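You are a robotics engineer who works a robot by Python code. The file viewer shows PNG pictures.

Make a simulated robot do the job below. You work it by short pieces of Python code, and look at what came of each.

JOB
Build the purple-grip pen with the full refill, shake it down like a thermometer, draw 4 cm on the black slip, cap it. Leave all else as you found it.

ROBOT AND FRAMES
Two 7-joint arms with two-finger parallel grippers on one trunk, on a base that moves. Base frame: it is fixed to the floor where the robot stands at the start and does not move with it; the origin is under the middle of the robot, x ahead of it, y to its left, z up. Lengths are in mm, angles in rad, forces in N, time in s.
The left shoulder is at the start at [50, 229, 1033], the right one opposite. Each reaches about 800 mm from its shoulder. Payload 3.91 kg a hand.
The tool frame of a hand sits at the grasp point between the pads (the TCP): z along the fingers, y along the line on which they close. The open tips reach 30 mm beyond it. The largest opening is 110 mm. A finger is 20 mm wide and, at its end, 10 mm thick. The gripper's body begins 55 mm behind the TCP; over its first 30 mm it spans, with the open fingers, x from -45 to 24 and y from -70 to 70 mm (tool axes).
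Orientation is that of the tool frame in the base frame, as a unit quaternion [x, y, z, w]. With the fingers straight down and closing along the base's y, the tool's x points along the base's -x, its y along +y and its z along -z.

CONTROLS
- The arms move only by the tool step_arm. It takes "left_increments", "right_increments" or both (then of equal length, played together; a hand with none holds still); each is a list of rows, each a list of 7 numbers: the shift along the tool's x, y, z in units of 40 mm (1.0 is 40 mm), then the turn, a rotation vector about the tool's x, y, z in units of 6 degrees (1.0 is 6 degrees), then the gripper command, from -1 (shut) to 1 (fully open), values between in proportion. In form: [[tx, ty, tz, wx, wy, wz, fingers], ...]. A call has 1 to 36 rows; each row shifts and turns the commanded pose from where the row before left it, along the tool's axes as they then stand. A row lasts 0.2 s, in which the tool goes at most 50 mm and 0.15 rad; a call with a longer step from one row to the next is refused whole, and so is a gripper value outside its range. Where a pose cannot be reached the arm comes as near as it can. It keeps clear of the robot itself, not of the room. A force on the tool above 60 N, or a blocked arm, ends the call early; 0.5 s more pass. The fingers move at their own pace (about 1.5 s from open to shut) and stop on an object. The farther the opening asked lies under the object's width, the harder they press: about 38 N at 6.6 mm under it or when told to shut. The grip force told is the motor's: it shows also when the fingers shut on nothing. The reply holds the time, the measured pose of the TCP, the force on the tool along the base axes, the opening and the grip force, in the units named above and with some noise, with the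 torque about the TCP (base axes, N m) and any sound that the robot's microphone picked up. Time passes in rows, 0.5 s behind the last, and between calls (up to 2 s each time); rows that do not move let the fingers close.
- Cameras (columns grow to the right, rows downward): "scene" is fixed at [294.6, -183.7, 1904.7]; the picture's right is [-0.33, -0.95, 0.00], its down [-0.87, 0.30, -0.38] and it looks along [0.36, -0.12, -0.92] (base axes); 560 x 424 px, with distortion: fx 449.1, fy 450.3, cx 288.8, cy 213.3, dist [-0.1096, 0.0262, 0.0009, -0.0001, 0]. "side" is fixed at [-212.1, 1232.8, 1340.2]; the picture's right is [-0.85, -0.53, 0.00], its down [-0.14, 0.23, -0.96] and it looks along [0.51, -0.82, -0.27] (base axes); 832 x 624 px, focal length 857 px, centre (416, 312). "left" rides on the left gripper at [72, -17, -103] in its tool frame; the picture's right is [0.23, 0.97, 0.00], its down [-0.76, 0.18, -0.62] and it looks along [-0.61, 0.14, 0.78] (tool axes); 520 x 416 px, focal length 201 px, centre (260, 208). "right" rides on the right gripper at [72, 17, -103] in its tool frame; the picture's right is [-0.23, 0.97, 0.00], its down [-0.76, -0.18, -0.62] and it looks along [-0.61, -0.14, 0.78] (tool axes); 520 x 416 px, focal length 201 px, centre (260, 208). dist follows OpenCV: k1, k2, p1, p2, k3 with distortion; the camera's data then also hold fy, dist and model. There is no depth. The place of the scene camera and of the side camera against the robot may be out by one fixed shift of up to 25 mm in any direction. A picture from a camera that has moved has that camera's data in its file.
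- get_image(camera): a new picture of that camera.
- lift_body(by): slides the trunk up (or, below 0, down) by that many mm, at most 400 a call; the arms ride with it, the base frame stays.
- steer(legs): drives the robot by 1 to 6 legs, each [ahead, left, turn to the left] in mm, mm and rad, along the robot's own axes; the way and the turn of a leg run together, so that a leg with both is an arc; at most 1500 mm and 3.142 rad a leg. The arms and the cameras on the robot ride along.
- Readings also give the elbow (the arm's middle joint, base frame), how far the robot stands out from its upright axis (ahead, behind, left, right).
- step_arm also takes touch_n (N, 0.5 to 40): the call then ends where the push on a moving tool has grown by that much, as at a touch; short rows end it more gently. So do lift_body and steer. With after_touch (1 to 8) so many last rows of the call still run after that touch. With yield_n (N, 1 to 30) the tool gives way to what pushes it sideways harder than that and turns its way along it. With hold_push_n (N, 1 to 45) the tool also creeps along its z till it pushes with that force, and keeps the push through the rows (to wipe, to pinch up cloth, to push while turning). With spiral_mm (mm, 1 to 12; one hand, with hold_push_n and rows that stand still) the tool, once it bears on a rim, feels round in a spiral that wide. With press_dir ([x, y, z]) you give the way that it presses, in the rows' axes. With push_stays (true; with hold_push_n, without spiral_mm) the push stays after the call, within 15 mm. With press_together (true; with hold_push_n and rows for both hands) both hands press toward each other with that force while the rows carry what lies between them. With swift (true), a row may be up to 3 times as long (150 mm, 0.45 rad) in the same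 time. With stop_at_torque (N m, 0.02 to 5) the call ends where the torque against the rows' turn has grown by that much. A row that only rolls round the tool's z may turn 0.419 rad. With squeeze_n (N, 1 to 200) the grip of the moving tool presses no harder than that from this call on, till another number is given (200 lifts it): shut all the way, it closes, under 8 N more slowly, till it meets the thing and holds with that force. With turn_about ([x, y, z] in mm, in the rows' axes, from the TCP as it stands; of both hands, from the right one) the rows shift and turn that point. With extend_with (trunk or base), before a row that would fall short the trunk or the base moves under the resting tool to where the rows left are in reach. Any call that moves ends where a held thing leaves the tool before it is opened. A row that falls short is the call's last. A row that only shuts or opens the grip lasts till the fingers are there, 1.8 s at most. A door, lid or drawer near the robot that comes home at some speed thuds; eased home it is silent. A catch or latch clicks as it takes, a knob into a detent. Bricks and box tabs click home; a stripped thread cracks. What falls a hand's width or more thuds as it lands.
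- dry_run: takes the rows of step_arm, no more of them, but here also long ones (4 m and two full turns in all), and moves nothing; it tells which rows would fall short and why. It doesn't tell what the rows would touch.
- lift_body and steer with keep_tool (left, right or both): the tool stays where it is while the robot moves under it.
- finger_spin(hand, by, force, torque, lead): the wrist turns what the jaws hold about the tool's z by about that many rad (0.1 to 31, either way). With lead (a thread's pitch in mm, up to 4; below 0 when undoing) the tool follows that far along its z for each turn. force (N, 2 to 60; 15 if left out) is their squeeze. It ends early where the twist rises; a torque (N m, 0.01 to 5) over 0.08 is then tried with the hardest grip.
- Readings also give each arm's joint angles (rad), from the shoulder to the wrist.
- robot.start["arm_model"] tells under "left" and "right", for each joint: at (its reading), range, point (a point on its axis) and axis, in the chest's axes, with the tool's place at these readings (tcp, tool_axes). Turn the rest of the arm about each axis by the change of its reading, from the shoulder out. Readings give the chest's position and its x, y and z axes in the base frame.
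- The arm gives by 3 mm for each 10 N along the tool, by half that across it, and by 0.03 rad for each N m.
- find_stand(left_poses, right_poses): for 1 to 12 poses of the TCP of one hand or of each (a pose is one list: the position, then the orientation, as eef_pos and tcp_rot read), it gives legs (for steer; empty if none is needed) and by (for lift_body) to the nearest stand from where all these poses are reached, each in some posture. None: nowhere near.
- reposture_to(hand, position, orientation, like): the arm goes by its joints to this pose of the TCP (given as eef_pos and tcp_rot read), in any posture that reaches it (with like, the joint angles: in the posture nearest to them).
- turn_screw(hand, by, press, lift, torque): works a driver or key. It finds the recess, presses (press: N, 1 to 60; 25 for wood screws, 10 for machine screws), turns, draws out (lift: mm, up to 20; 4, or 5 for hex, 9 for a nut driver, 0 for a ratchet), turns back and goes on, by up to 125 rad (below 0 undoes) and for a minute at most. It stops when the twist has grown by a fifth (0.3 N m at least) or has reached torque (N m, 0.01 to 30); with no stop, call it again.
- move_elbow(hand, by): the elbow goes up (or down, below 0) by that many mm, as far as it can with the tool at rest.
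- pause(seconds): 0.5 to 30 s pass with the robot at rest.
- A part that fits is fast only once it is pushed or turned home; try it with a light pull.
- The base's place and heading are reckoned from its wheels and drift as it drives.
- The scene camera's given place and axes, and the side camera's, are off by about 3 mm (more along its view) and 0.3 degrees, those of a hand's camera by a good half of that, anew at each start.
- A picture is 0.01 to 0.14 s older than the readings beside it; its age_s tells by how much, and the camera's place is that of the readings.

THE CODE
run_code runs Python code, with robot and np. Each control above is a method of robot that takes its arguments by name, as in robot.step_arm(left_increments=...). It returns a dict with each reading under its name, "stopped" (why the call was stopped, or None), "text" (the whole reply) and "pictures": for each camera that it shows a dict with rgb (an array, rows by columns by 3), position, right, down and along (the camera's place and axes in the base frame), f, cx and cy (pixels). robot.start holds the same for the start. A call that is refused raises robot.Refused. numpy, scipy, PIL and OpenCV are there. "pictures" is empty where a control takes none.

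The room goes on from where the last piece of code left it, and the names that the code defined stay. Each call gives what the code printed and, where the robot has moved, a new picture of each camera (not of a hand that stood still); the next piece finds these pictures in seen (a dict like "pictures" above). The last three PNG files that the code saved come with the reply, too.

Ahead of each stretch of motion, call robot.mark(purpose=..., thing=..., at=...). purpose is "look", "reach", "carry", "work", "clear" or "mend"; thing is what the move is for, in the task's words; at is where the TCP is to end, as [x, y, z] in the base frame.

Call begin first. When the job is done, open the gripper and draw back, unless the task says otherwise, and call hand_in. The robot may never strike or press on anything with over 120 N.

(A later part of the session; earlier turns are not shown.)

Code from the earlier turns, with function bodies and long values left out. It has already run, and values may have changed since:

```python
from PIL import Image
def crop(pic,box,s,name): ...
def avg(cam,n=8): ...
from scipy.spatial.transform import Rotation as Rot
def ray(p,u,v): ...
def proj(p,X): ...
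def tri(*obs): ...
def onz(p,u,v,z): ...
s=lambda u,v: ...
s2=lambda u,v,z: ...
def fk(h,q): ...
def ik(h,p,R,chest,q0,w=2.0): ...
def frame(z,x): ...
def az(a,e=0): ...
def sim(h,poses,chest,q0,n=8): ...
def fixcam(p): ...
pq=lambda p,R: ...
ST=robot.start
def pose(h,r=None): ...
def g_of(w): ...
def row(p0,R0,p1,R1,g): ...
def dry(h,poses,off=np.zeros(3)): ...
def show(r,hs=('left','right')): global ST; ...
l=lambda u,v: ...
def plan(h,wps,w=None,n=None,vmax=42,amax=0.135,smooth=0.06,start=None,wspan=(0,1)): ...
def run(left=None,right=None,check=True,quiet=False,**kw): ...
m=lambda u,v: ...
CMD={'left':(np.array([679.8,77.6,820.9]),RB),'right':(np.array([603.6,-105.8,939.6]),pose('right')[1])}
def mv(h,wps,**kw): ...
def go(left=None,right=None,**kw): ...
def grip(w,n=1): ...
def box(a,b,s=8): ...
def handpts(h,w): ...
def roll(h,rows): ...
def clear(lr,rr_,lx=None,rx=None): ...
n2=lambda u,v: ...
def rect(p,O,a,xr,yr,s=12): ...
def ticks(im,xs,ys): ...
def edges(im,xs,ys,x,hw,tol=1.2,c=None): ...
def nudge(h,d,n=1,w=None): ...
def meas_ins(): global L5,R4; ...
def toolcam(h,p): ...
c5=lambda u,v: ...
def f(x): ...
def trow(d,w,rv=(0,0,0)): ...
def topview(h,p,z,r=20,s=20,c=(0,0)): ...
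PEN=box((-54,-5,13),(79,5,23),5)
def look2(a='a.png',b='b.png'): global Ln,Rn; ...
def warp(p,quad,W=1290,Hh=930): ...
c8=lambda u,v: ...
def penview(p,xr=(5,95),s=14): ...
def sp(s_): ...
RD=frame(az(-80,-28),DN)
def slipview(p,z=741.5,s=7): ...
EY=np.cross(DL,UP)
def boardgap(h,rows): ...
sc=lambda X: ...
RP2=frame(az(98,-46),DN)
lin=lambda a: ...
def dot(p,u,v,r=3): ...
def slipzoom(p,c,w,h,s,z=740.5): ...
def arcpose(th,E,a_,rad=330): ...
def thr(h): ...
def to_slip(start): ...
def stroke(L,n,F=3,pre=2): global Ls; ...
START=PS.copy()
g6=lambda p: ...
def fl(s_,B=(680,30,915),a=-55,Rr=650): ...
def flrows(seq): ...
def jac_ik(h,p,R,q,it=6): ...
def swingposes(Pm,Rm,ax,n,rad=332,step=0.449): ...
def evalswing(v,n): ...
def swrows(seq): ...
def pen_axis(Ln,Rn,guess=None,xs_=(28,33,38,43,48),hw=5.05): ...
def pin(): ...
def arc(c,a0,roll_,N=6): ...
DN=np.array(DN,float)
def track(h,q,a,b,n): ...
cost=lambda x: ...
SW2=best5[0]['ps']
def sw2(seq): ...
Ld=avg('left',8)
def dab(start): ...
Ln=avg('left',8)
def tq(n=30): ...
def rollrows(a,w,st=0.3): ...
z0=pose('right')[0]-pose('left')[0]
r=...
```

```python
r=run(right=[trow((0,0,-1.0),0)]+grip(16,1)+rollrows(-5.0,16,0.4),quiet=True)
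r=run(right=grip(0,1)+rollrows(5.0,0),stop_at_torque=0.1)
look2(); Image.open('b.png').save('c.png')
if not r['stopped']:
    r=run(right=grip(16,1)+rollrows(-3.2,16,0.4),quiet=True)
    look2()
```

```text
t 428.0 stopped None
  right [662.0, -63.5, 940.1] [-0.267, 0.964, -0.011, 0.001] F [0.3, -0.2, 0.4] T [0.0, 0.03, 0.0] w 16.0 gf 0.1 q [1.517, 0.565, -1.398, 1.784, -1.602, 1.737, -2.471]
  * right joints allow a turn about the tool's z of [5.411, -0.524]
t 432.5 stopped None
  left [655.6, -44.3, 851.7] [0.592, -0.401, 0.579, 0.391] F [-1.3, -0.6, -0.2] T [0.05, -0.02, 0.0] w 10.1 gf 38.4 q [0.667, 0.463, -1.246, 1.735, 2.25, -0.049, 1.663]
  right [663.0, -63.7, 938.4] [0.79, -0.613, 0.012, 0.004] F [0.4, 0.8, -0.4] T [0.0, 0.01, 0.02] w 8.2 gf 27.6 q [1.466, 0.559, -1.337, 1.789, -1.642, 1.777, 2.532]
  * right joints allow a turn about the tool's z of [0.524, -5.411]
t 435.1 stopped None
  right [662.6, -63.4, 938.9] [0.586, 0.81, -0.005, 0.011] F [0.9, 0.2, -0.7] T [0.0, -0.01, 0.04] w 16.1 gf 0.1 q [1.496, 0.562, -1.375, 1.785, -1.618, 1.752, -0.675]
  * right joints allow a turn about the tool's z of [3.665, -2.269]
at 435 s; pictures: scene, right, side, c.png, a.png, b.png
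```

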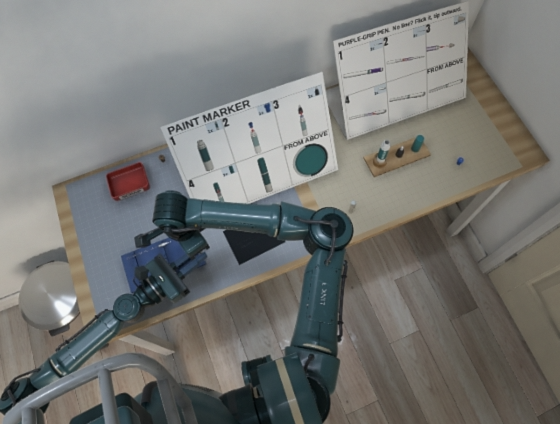

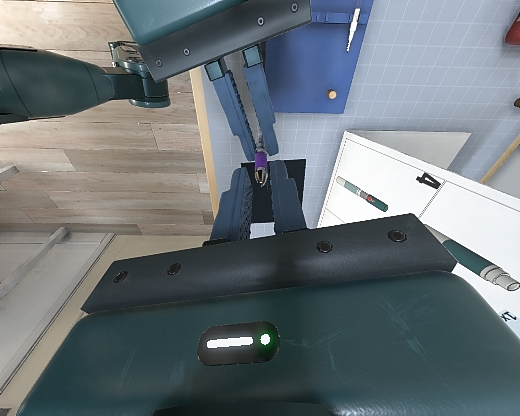

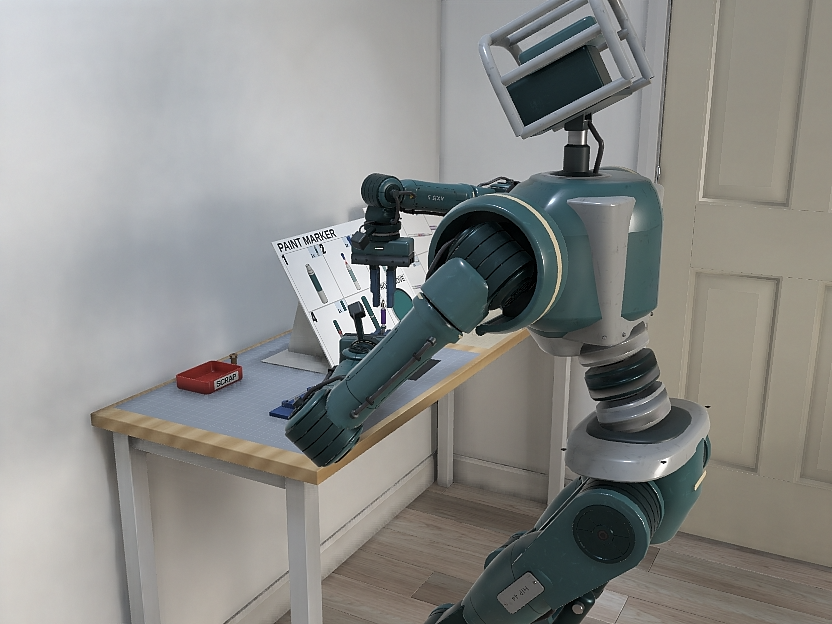

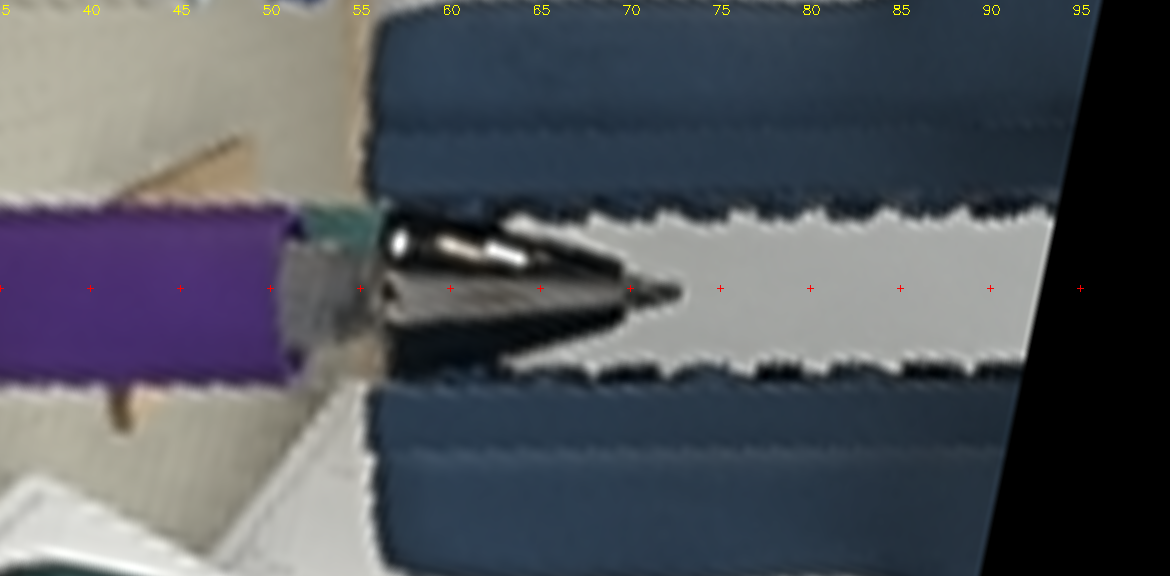

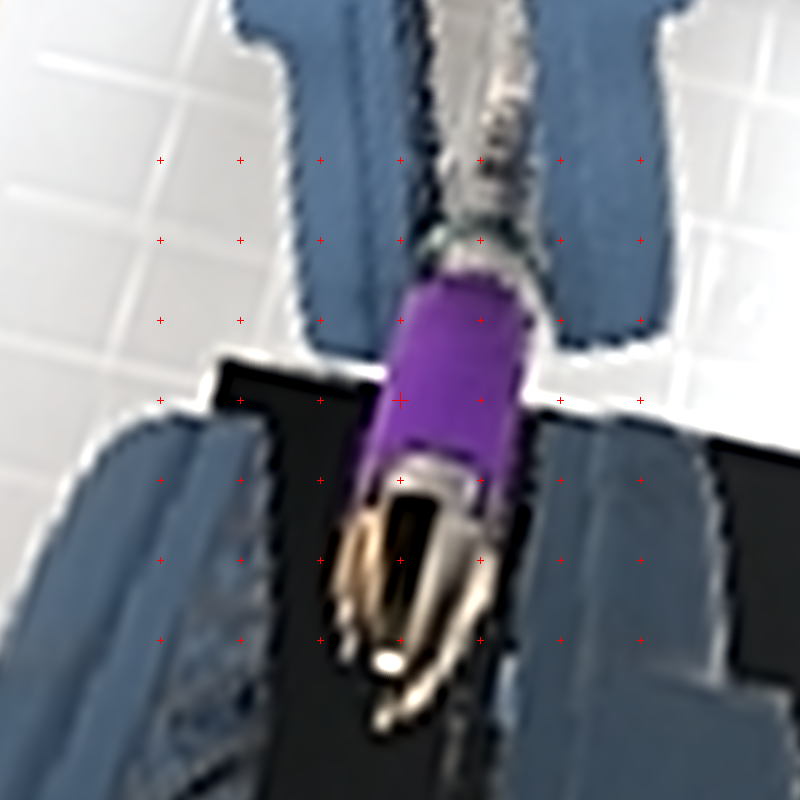

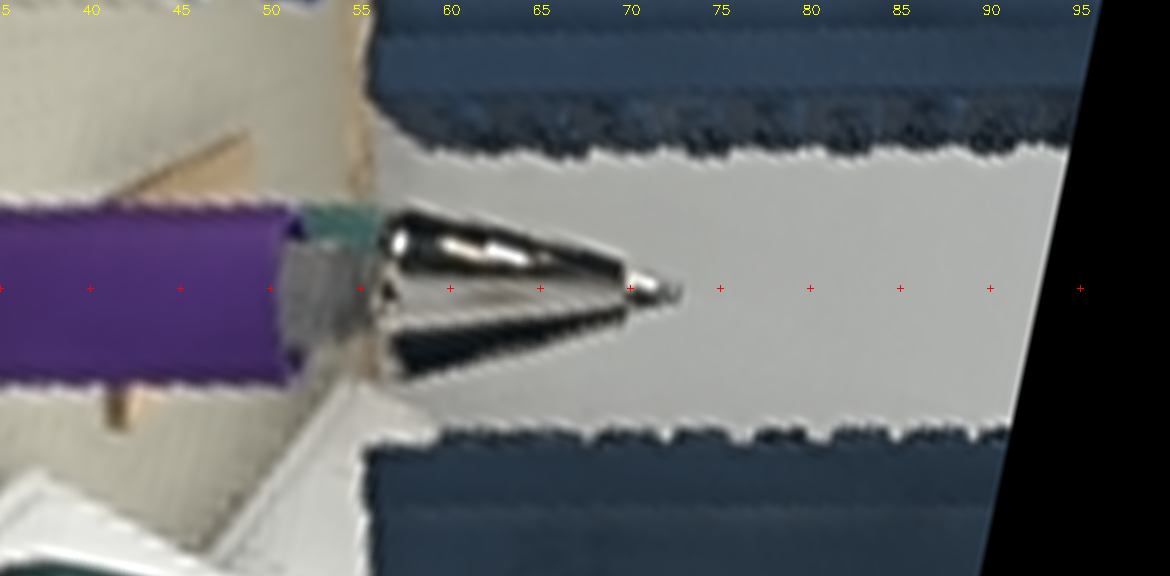

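```python
R0=pose('right')[1]
r=run(right=[trow((0,0.4,0.2),16)]+grip(0,1)+rollrows(3.3,0,0.12),squeeze_n=200,stop_at_torque=0.1)
print(Rot.from_matrix(R0.T@pose('right')[1]).as_rotvec())
look2()
```

```text
t 442.6 stopped stopped in row 30 (right hand): the torque grew by the amount asked; the commanded pose is now the measured one
  left [655.9, -45.1, 851.9] [0.593, -0.402, 0.578, 0.39] F [-0.5, -0.2, -1.9] T [0.05, -0.06, 0.04] w 10.1 gf 38.0 q [0.674, 0.464, -1.253, 1.733, 2.251, -0.045, 1.667]
  right [663.0, -63.9, 940.4] [0.778, -0.628, 0.011, 0.003] F [0.6, 0.7, 1.1] T [0.02, -0.03, -0.06] w 7.7 gf 37.9 q [1.473, 0.562, -1.342, 1.789, -1.635, 1.77, 2.571]
  * right joints allow a turn about the tool's z of [0.349, -5.585]
  * stopped in row 30 (right hand) the torque grew by the amount asked; the commanded pose is now the measured one
[-0.   -0.   -3.04]
at 443 s; pictures: scene, right, left, side, a.png, b.png
```

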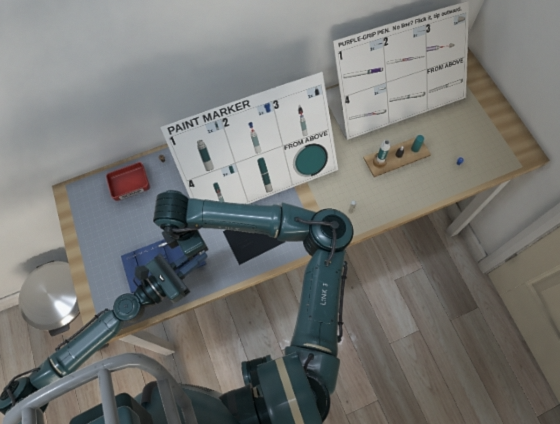

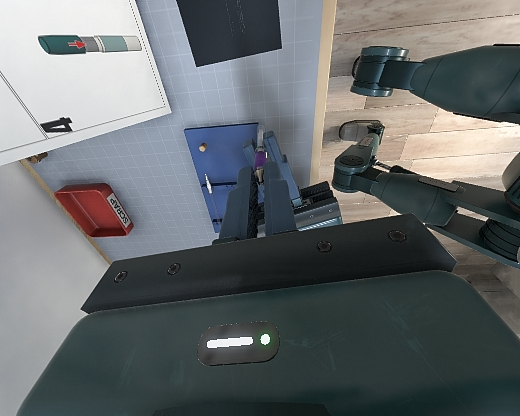

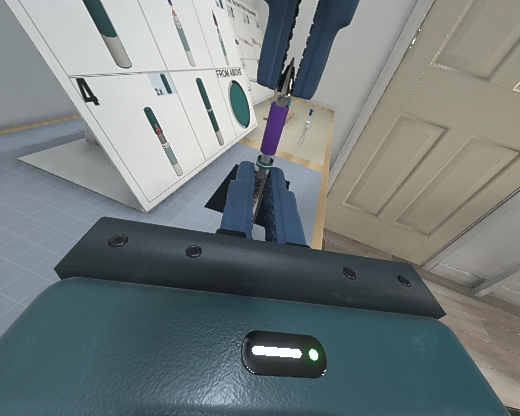

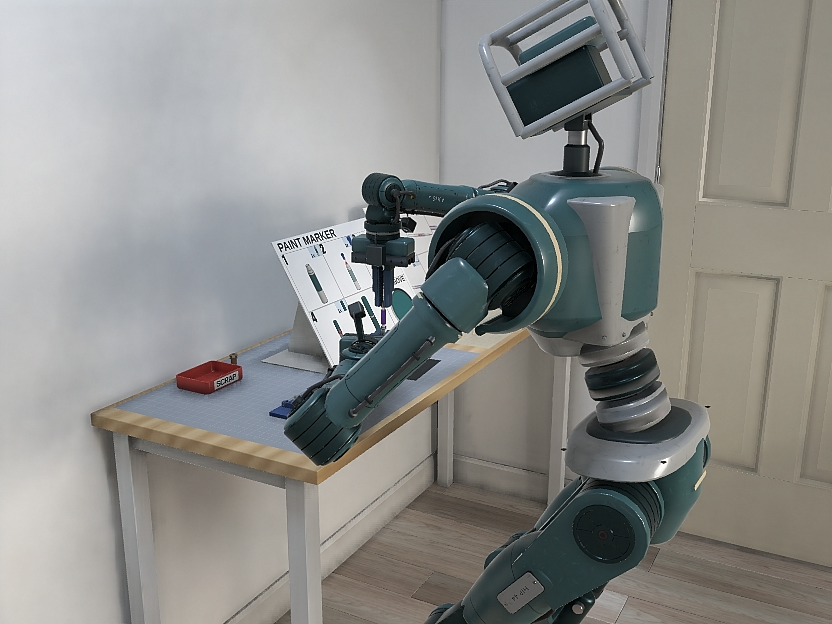

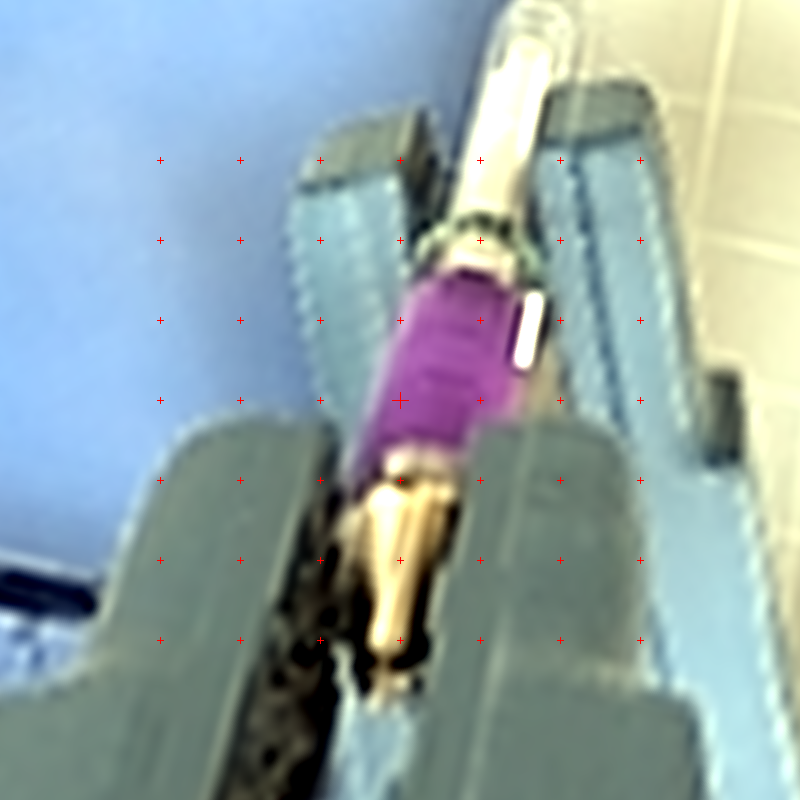

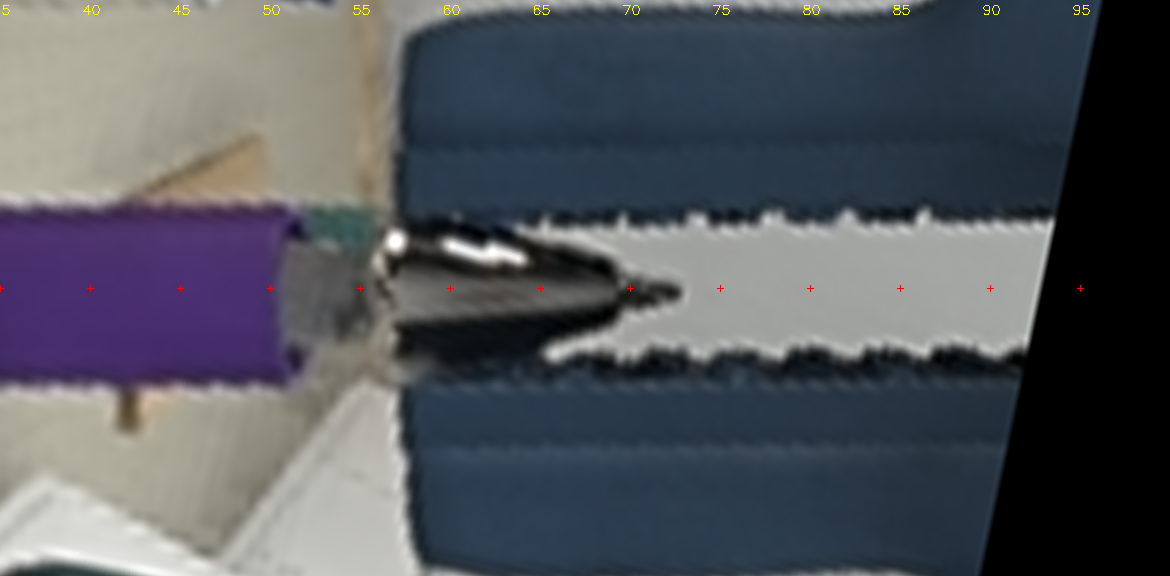

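```python
robot.mark(purpose='work',thing='refill, pressed home',at=(pose('right')[0]+[0,0,15]).tolist())
r=run(right=grip(16,1)+[trow((0,0,-10),16)]*2+[trow((0,5.5,-1),0)]+grip(0,1),quiet=True)
look2(); Image.open('b.png').save('c.png'); Lp0=Ln
r=run(right=[trow((0,0,0.8),0)]*12,touch_n=2,quiet=True)
if r['stopped']:
    r=run(right=grip(0,6),hold_push_n=10)
look2(); Lp1=Ln
```

```text
t 444.2 stopped None
  right [657.3, -64.3, 960.4] [0.778, -0.628, 0.011, 0.003] F [-0.6, -0.3, 0.0] T [-0.01, -0.01, -0.03] w 0.0 gf 29.0 q [1.559, 0.574, -1.386, 1.803, -1.559, 1.756, 2.588]
  * right joints allow a turn about the tool's z of [0.349, -5.585]
t 447.1 stopped stopped in row 12 (right hand): the force on the tool changed by as much as was asked; the commanded pose now lies on the row's line, as far along as the tool got
  right [657.0, -65.2, 954.6] [0.778, -0.628, 0.011, 0.003] F [0.0, 0.4, 0.7] T [0.02, 0.03, 0.0] w 0.0 gf 28.4 q [1.546, 0.578, -1.393, 1.808, -1.573, 1.745, 2.587]
  * right joints allow a turn about the tool's z of [0.349, -5.585]
  * stopped in row 12 (right hand) the force on the tool changed by as much as was asked; the commanded pose now lies on the row's line, as far along as the tool got
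t 448.6 stopped None
  left [655.8, -44.9, 849.3] [0.596, -0.402, 0.575, 0.39] F [-0.8, 0.5, -10.3] T [0.14, 0.1, -0.02] w 10.1 gf 37.9 q [0.672, 0.464, -1.255, 1.728, 2.251, -0.049, 1.667]
  right [656.9, -64.9, 950.3] [0.779, -0.627, 0.011, 0.0] F [-0.4, -1.4, 9.6] T [0.03, -0.05, -0.01] w 0.0 gf 28.9 q [1.539, 0.581, -1.395, 1.813, -1.581, 1.738, 2.588]
  * left_mean force [0.36, 0.52, -7.88]
  * right_mean force [-0.47, -0.72, 7.6]
  * right joints allow a turn about the tool's z of [0.349, -5.585]
at 449 s; pictures: scene, right, left, side, c.png, a.png, b.png
```

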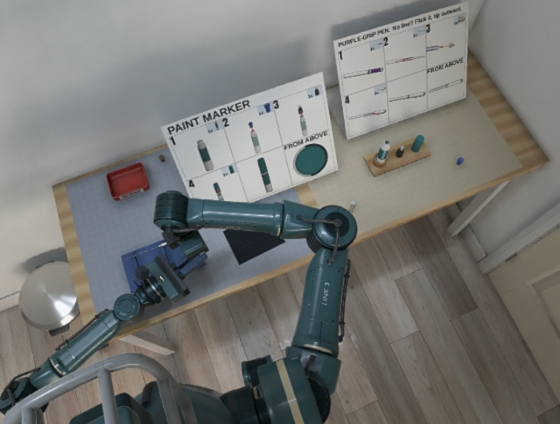

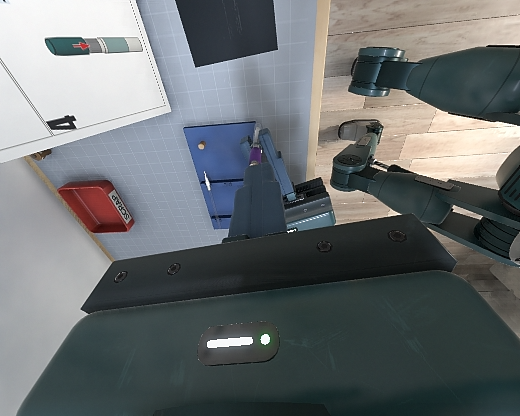

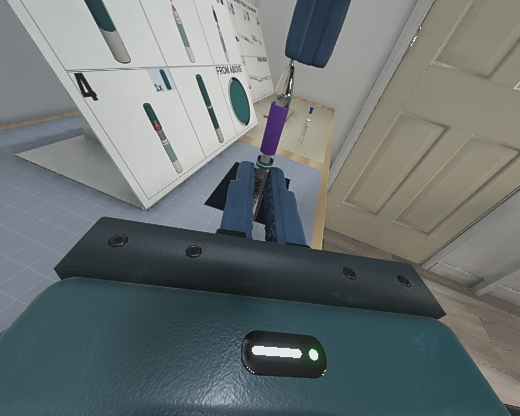

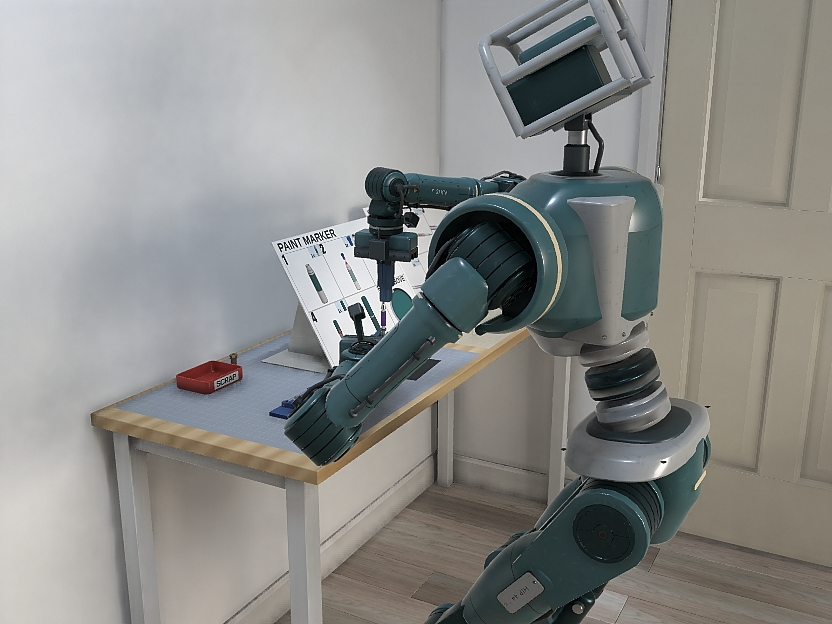

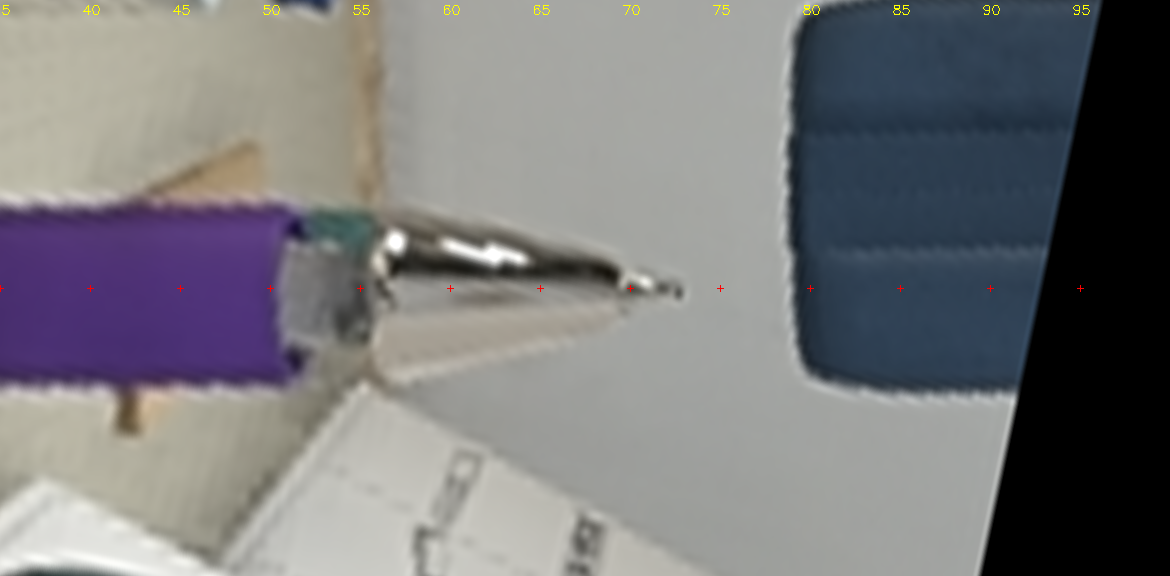

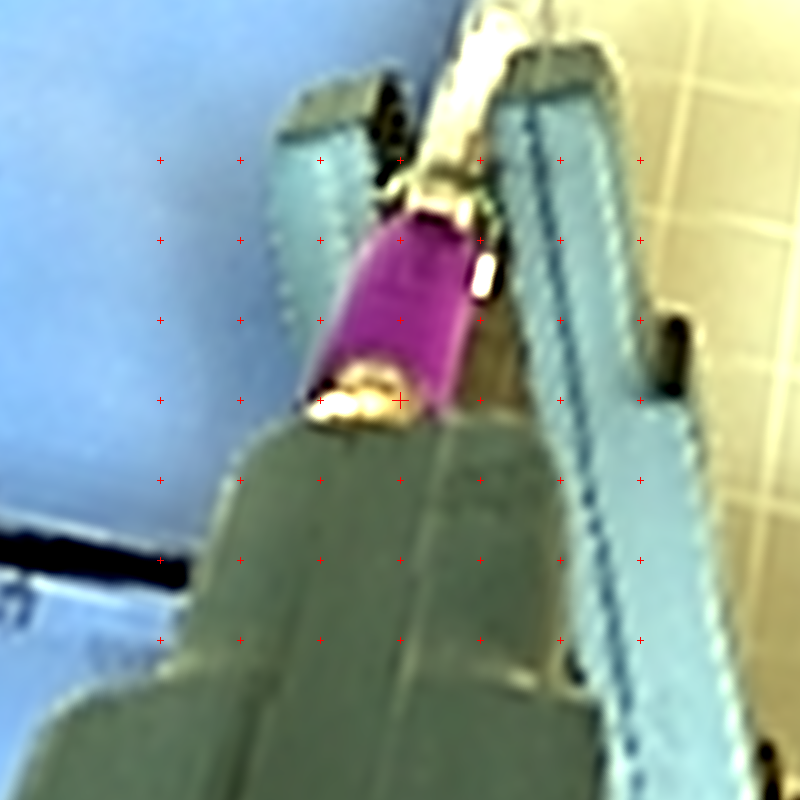

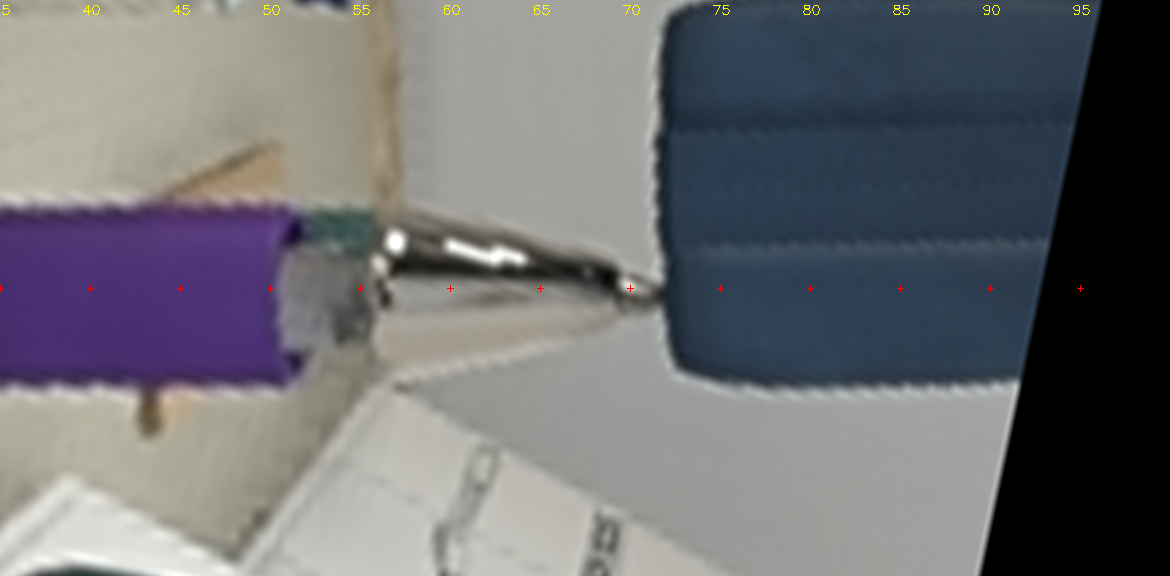

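```python
CMD['right']=pose('right'); pR,RR=CMD['right']; CMD['right']=(pR-[0,0,3],RR); pL,RL=pose('left'); CMD['left']=(pL+[0,0,2],RL)
HOV=np.array([703,-280,815.])
rr=mv('right',[(pR+[0,0,30],RR),(pR+[15,-110,30],frame(DN,az(-80))),(HOV,RP2)],smooth=0.03)
lr=grip(0,3)+mv('left',[([668,-5,900],frame(az(-62,-2),az(-152))),fl(0)],smooth=0.05)
clear(lr,rr,PEN,None)
robot.mark(purpose='carry',thing='pen, to free air for shaking it down',at=fl(0)[0].tolist())
r=go(lr,rr)
if r is not None and not r['stopped']:
    robot.mark(purpose='work',thing='pen, shaking it down like a thermometer',at=fl(0)[0].tolist())
    rows=flrows([0]+[149,260,310,298,149,0]*6)
    r=run(left=rows,swift=True,check=False,quiet=True)
Lf=avg('left',8); Image.fromarray(np.vstack([penview(Ld),penview(Lp0),penview(Lf)])).save('a.png')
```

```text
gap [  2.  18.  35.  69.  98. 114. 128. 145. 164. 186. 205. 215. 219. 223. 226. 225. 224. 224. 224. 225. 227. 230. 233. 238. 243. 249. 255. 260. 262.]
zmin [[797. 797. 797. 797. 800. 801. 798. 797. 797. 798. 800. 804. 809. 815. 823. 831. 831. 831. 832. 834. 837. 833. 826. 820. 815. 811. 810. 810. 810.]
 [926. 948. 950. 950. 943. 916. 889. 863. 837. 811. 793. 786. 786. 786. 786. 786. 786. 786. 786. 786. 786. 786. 786. 786. 786. 786. 786. 786. 786.]]
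t 454.8 stopped None
  left [679.8, 31.0, 914.2] [0.327, 0.623, -0.329, 0.63] F [-0.8, -0.4, 0.2] T [0.02, 0.0, 0.01] w 10.1 gf 37.8 q [1.518, 0.597, -2.164, 1.977, 2.073, 0.742, -0.679]
  right [702.7, -279.8, 813.6] [0.698, -0.61, -0.284, -0.245] F [1.1, 0.1, 0.1] T [0.01, -0.01, 0.03] w 0.0 gf 28.4 q [1.084, 1.014, -1.286, 1.178, -0.97, 1.407, 1.428]
  * left joints allow a turn about the tool's z of [2.443, -4.887]
  * right joints allow a turn about the tool's z of [1.571, -4.538]
   err right [-0.3  0.2 -1.4] [ 0.02  0.26 -0.2 ]
   err left [-0.2  1.  -0.8] [-0.41 -0.43 -0.27]
t 462.5 stopped None
  left [674.1, 31.2, 912.3] [0.326, 0.623, -0.328, 0.631] F [-0.4, 0.5, -0.4] T [-0.01, 0.01, 0.02] w 10.1 gf 38.4 q [1.515, 0.595, -2.178, 1.99, 2.073, 0.763, -0.691]
  * left joints allow a turn about the tool's z of [2.443, -4.887]
at 462 s; pictures: scene, right, left, side, a.png
```

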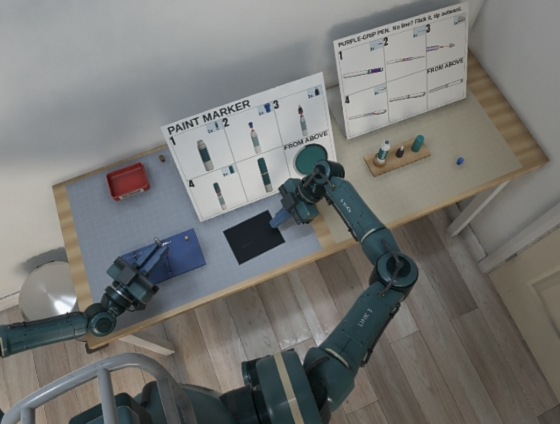

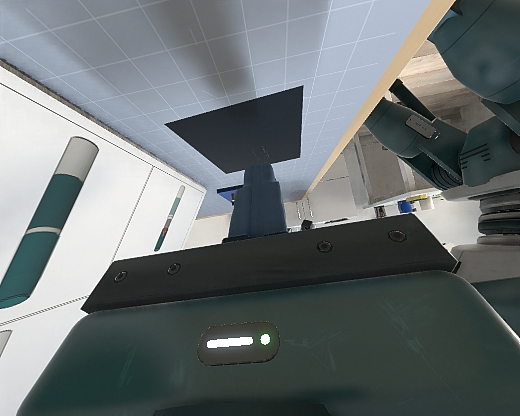

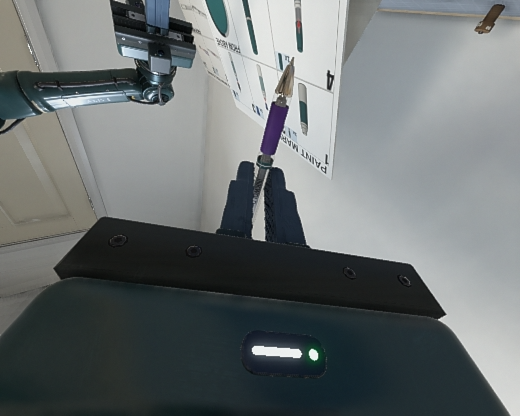

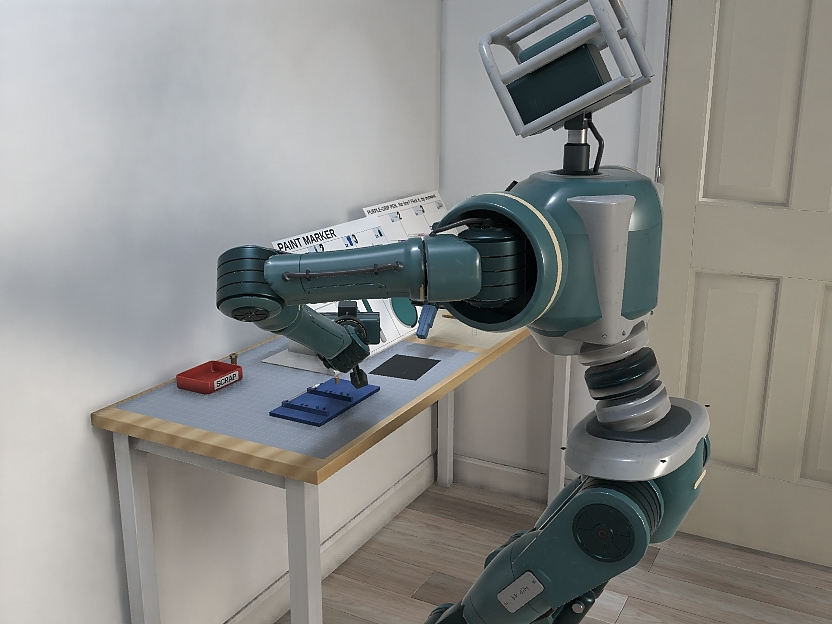

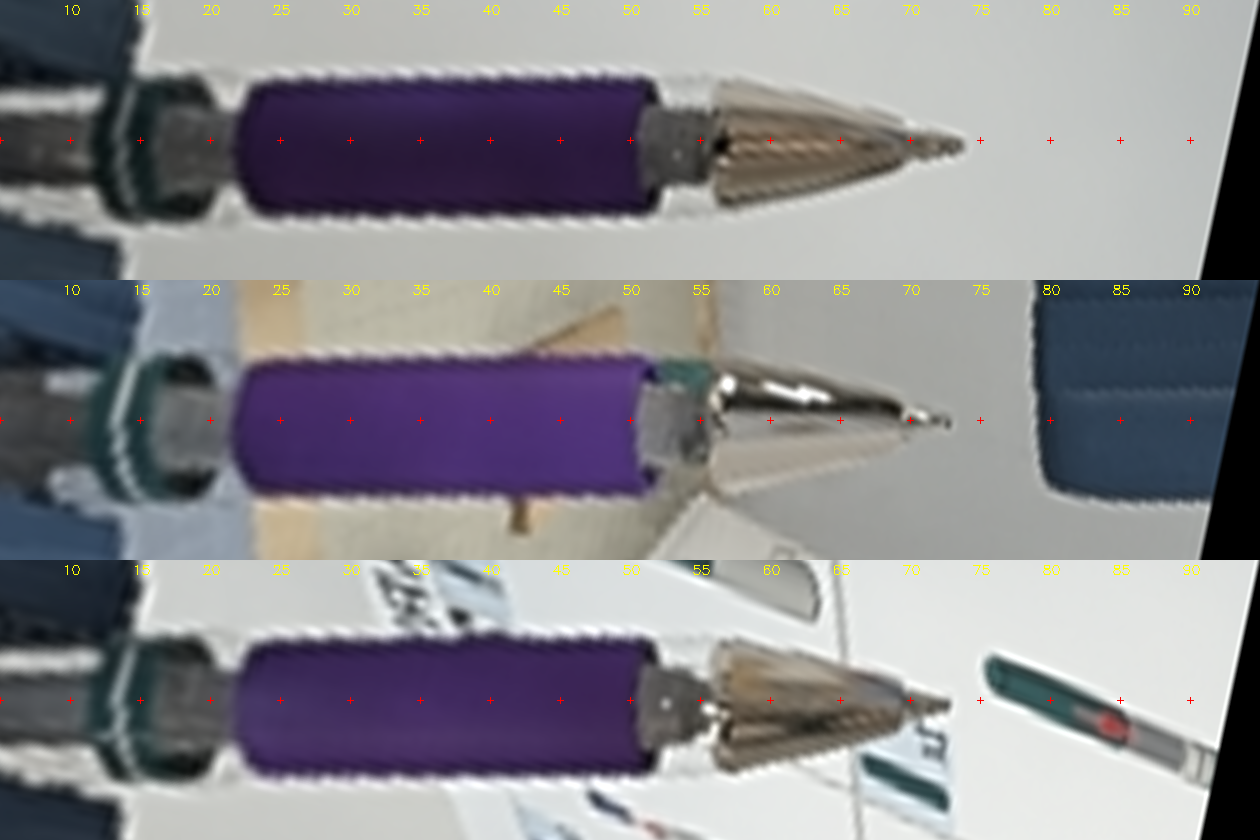

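```python
ok=pin(); print(ok)
ST4=START+[0,0,-2.5]-29*EY
if ok:
    CMD['left']=fl(0)
    lr=mv('left',[(ST4+[0,15,55],RD),(ST4+[0,0,15],RD)],smooth=0.05); clear(lr,[],PEN,None); boardgap('left',lr)
    robot.mark(purpose='carry',thing='pen to the black slip',at=ST4.tolist())
    r=go(lr,quiet=True)
    if r is not None and not r['stopped'] and dab(ST4):
        PS=pose('left')[0].copy(); stroke(9,6)
```

```text
t 463.4 stopped None
  right [701.1, -267.6, 775.9] [0.698, -0.61, -0.284, -0.245] F [-0.8, 0.4, 0.7] T [-0.02, -0.01, -0.03] w 0.0 gf 28.6 q [1.014, 0.963, -1.283, 1.136, -0.986, 1.351, 1.386]
  * right joints allow a turn about the tool's z of [1.745, -4.363]
   err right [-1.9 -0.6 -0.1] [ 0.02  0.26 -0.2 ]
t 465.4 stopped stopped in row 8 (right hand): the force on the tool changed by as much as was asked; the commanded pose now lies on the row's line, as far along as the tool got
  right [701.6, -268.0, 768.3] [0.701, -0.606, -0.284, -0.244] F [0.0, 0.7, 1.2] T [0.01, -0.02, 0.02] w 0.0 gf 28.6 q [1.009, 0.948, -1.285, 1.112, -0.99, 1.354, 1.365]
  * right joints allow a turn about the tool's z of [1.745, -4.363]
  * stopped in row 8 (right hand) the force on the tool changed by as much as was asked; the commanded pose now lies on the row's line, as far along as the tool got
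t 466.4 stopped None
  right [702.0, -268.3, 768.0] [0.7, -0.604, -0.288, -0.249] F [-2.7, -1.3, 16.0] T [0.18, 0.13, 0.04] w 0.0 gf 28.6 q [1.004, 0.939, -1.281, 1.091, -0.981, 1.363, 1.347]
  * left_mean force [-0.13, -0.2, -0.41]
  * right_mean force [-2.71, -0.3, 12.11]
  * right_still pressing with 15
  * right joints allow a turn about the tool's z of [1.745, -4.363]
True
gap [249. 225. 193. 159. 121.  85.  64.  57.]
zmin [[810. 809. 810. 805. 796. 784. 758. 749.]
 [747. 747. 747. 747. 747. 747. 747. 747.]]
board [130, 122, 112, 101, 89, 77, 64, 60]
t 468.4 stopped None
  left [709.4, -169.9, 827.4] [0.551, 0.653, -0.333, 0.399] F [-0.6, 0.1, -0.5] T [0.0, 0.02, 0.01] w 10.1 gf 37.9 q [1.255, 0.005, -1.721, 1.162, 1.965, -0.281, -0.705]
  * right_still pressing with 15
  * left joints allow a turn about the tool's z of [2.269, -4.363]
   err left [-3.62  0.96 -1.9 ] [-0.56 -0.38 -0.15]
t 471.6 stopped stopped in row 14 (left hand): the force on the tool changed by as much as was asked; the commanded pose now lies on the row's line, as far along as the tool got
  left [712.1, -171.5, 812.7] [0.551, 0.653, -0.333, 0.399] F [0.4, -0.4, 0.2] T [0.03, -0.02, 0.0] w 10.1 gf 38.1 q [1.199, -0.009, -1.676, 1.108, 1.967, -0.309, -0.777]
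  * right_still pressing with 15
  * left joints allow a turn about the tool's z of [2.269, -4.363]
  * stopped in row 14 (left hand) the force on the tool changed by as much as was asked; the commanded pose now lies on the row's line, as far along as the tool got
t 473.5 stopped None
  left [714.0, -180.1, 813.0] [0.551, 0.654, -0.332, 0.399] F [-0.4, -0.2, 3.6] T [0.12, 0.0, 0.01] w 10.1 gf 38.0 q [1.189, -0.04, -1.662, 1.07, 1.967, -0.321, -0.791]
  right [703.3, -269.0, 769.6] [0.701, -0.605, -0.286, -0.248] F [-3.4, -1.0, 15.9] T [0.17, 0.12, 0.05] w 0.0 gf 28.4 q [1.011, 0.944, -1.279, 1.101, -0.981, 1.365, 1.356]
  * right_still pressing with 15
  * left joints allow a turn about the tool's z of [2.269, -4.363]
[ 1.9 -8.6  0.3]
at 474 s; pictures: scene, right, left, side, b.png
```

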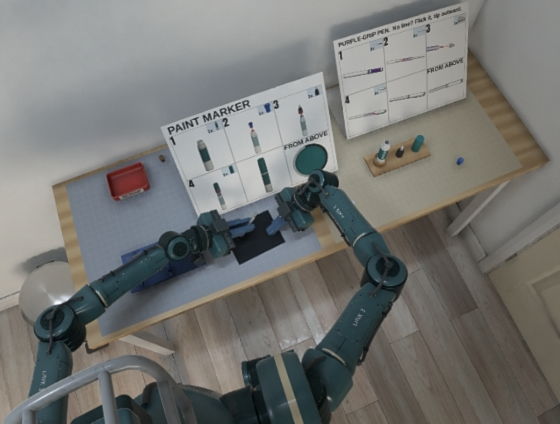

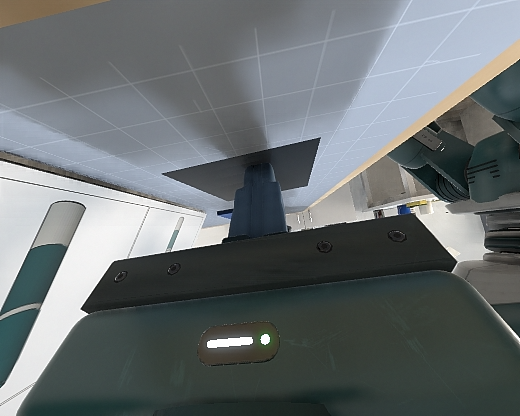

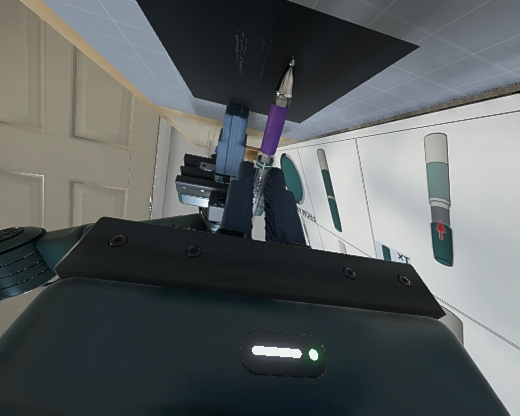

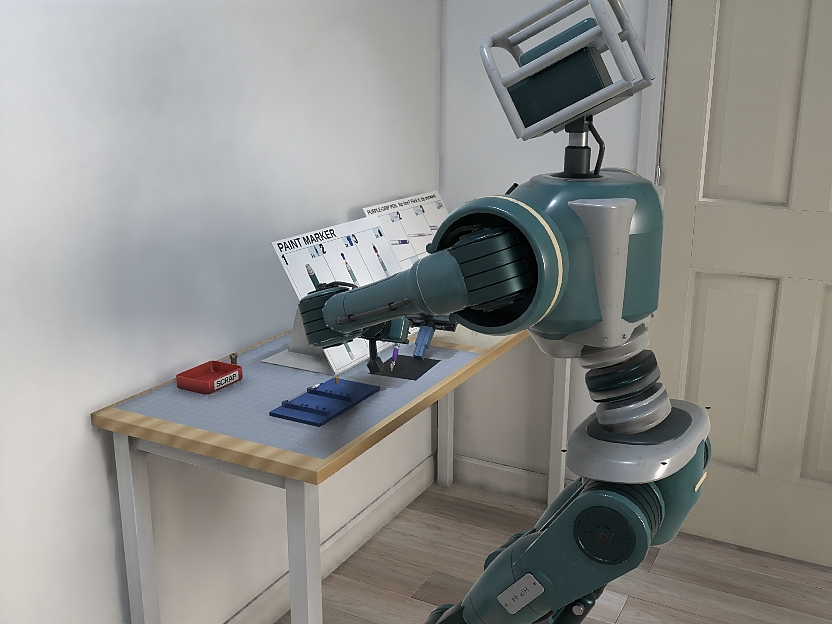

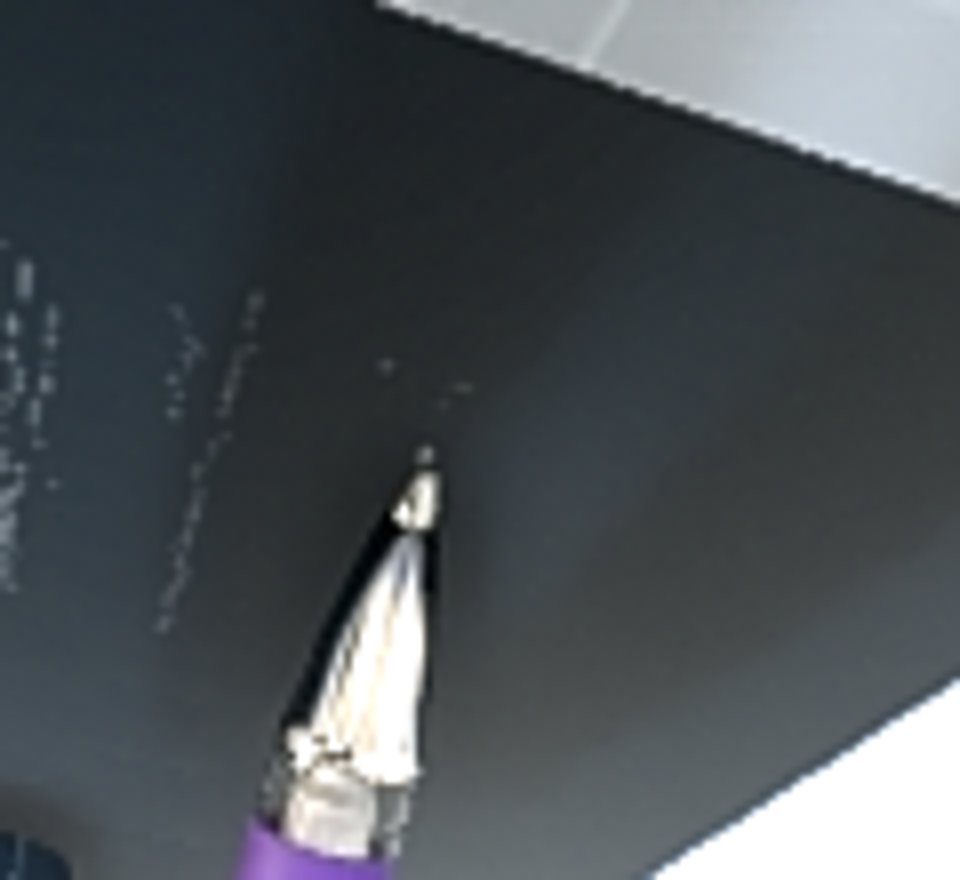

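```python
CMD['left']=pose('left'); pL=CMD['left'][0]; CMD['right']=pose('right')
lr=mv('left',[(pL+[-3,8,45],RD),SW2[5]],smooth=0.04); clear(lr,[],PEN,None); boardgap('left',lr)
robot.mark(purpose='carry',thing='pen, to free air for shaking it down',at=SW2[5][0].tolist())
r=go(lr,quiet=True)
robot.mark(purpose='work',thing='pen, shaking it down like a thermometer',at=SW2[5][0].tolist())
U4=[4,3,2,1,1]; D4=[2,3,4,5,5]
if r is not None and not r['stopped']:
  for sq in ([5]+(U4+D4)*3,[5]+(U4+D4)*3):
    t0=ST['time_s']; rows=sw2(sq[:-1])
    r=run(left=rows,swift=True,check=False); print('dur',ST['time_s']-t0,len(rows)*0.2+0.5, r['stopped'])
    if r['stopped']: break
Lg=avg('left',8); Image.fromarray(np.vstack([penview(Lf),penview(Lg)])).save('a.png')
```

```text
gap [ 53.  68.  78.  89.  99. 111. 120. 126. 135. 147. 161. 171. 170.]
zmin [[742. 769. 790. 806. 819. 824. 830. 835. 838. 843. 849. 855. 857.]
 [741. 741. 741. 741. 741. 741. 741. 741. 741. 741. 741. 741. 741.]]
board [57, 72, 91, 109, 127, 144, 158, 171, 185, 195, 202, 207, 208]
t 477.2 stopped None
  left [650.8, -120.9, 1014.4] [0.182, 0.505, -0.128, 0.834] F [0.4, 0.1, -0.3] T [0.0, 0.0, 0.0] w 10.1 gf 38.0 q [1.426, -0.084, -1.976, 1.735, 2.454, 1.564, -1.363]
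  * right_still pressing with 15
  * left joints allow a turn about the tool's z of [1.92, -4.887]
   err left [ 0.55  0.18 -1.89] [ 0.32 -0.28 -0.13]
t 484.2 stopped None
  left [651.5, -113.9, 1012.6] [0.179, 0.508, -0.129, 0.832] F [0.5, 1.3, -0.4] T [-0.01, -0.02, -0.06] w 10.1 gf 38.0 q [1.349, -0.037, -1.916, 1.759, 2.382, 1.522, -1.422]
  right [702.9, -268.2, 769.5] [0.7, -0.604, -0.287, -0.25] F [-2.1, -0.8, 14.9] T [0.18, 0.05, 0.05] w 0.0 gf 29.0 q [1.009, 0.944, -1.278, 1.1, -0.981, 1.363, 1.354]
  * right_still pressing with 15
  * left joints allow a turn about the tool's z of [1.92, -4.887]
dur 7.0 6.300000000000001 None
t 491.2 stopped None
  left [653.7, -125.1, 1011.9] [0.181, 0.508, -0.129, 0.832] F [0.3, 0.7, -0.3] T [0.02, -0.01, 0.01] w 10.1 gf 37.8 q [1.321, -0.061, -1.89, 1.714, 2.374, 1.489, -1.438]
  right [703.0, -268.3, 769.5] [0.7, -0.604, -0.287, -0.25] F [-0.8, 0.7, 14.7] T [0.21, 0.04, -0.01] w 0.0 gf 28.4 q [1.009, 0.942, -1.279, 1.098, -0.979, 1.361, 1.353]
  * right_still pressing with 15
  * left joints allow a turn about the tool's z of [1.92, -4.887]
dur 7.0 6.300000000000001 None
at 491 s; pictures: scene, left, side, a.png
```

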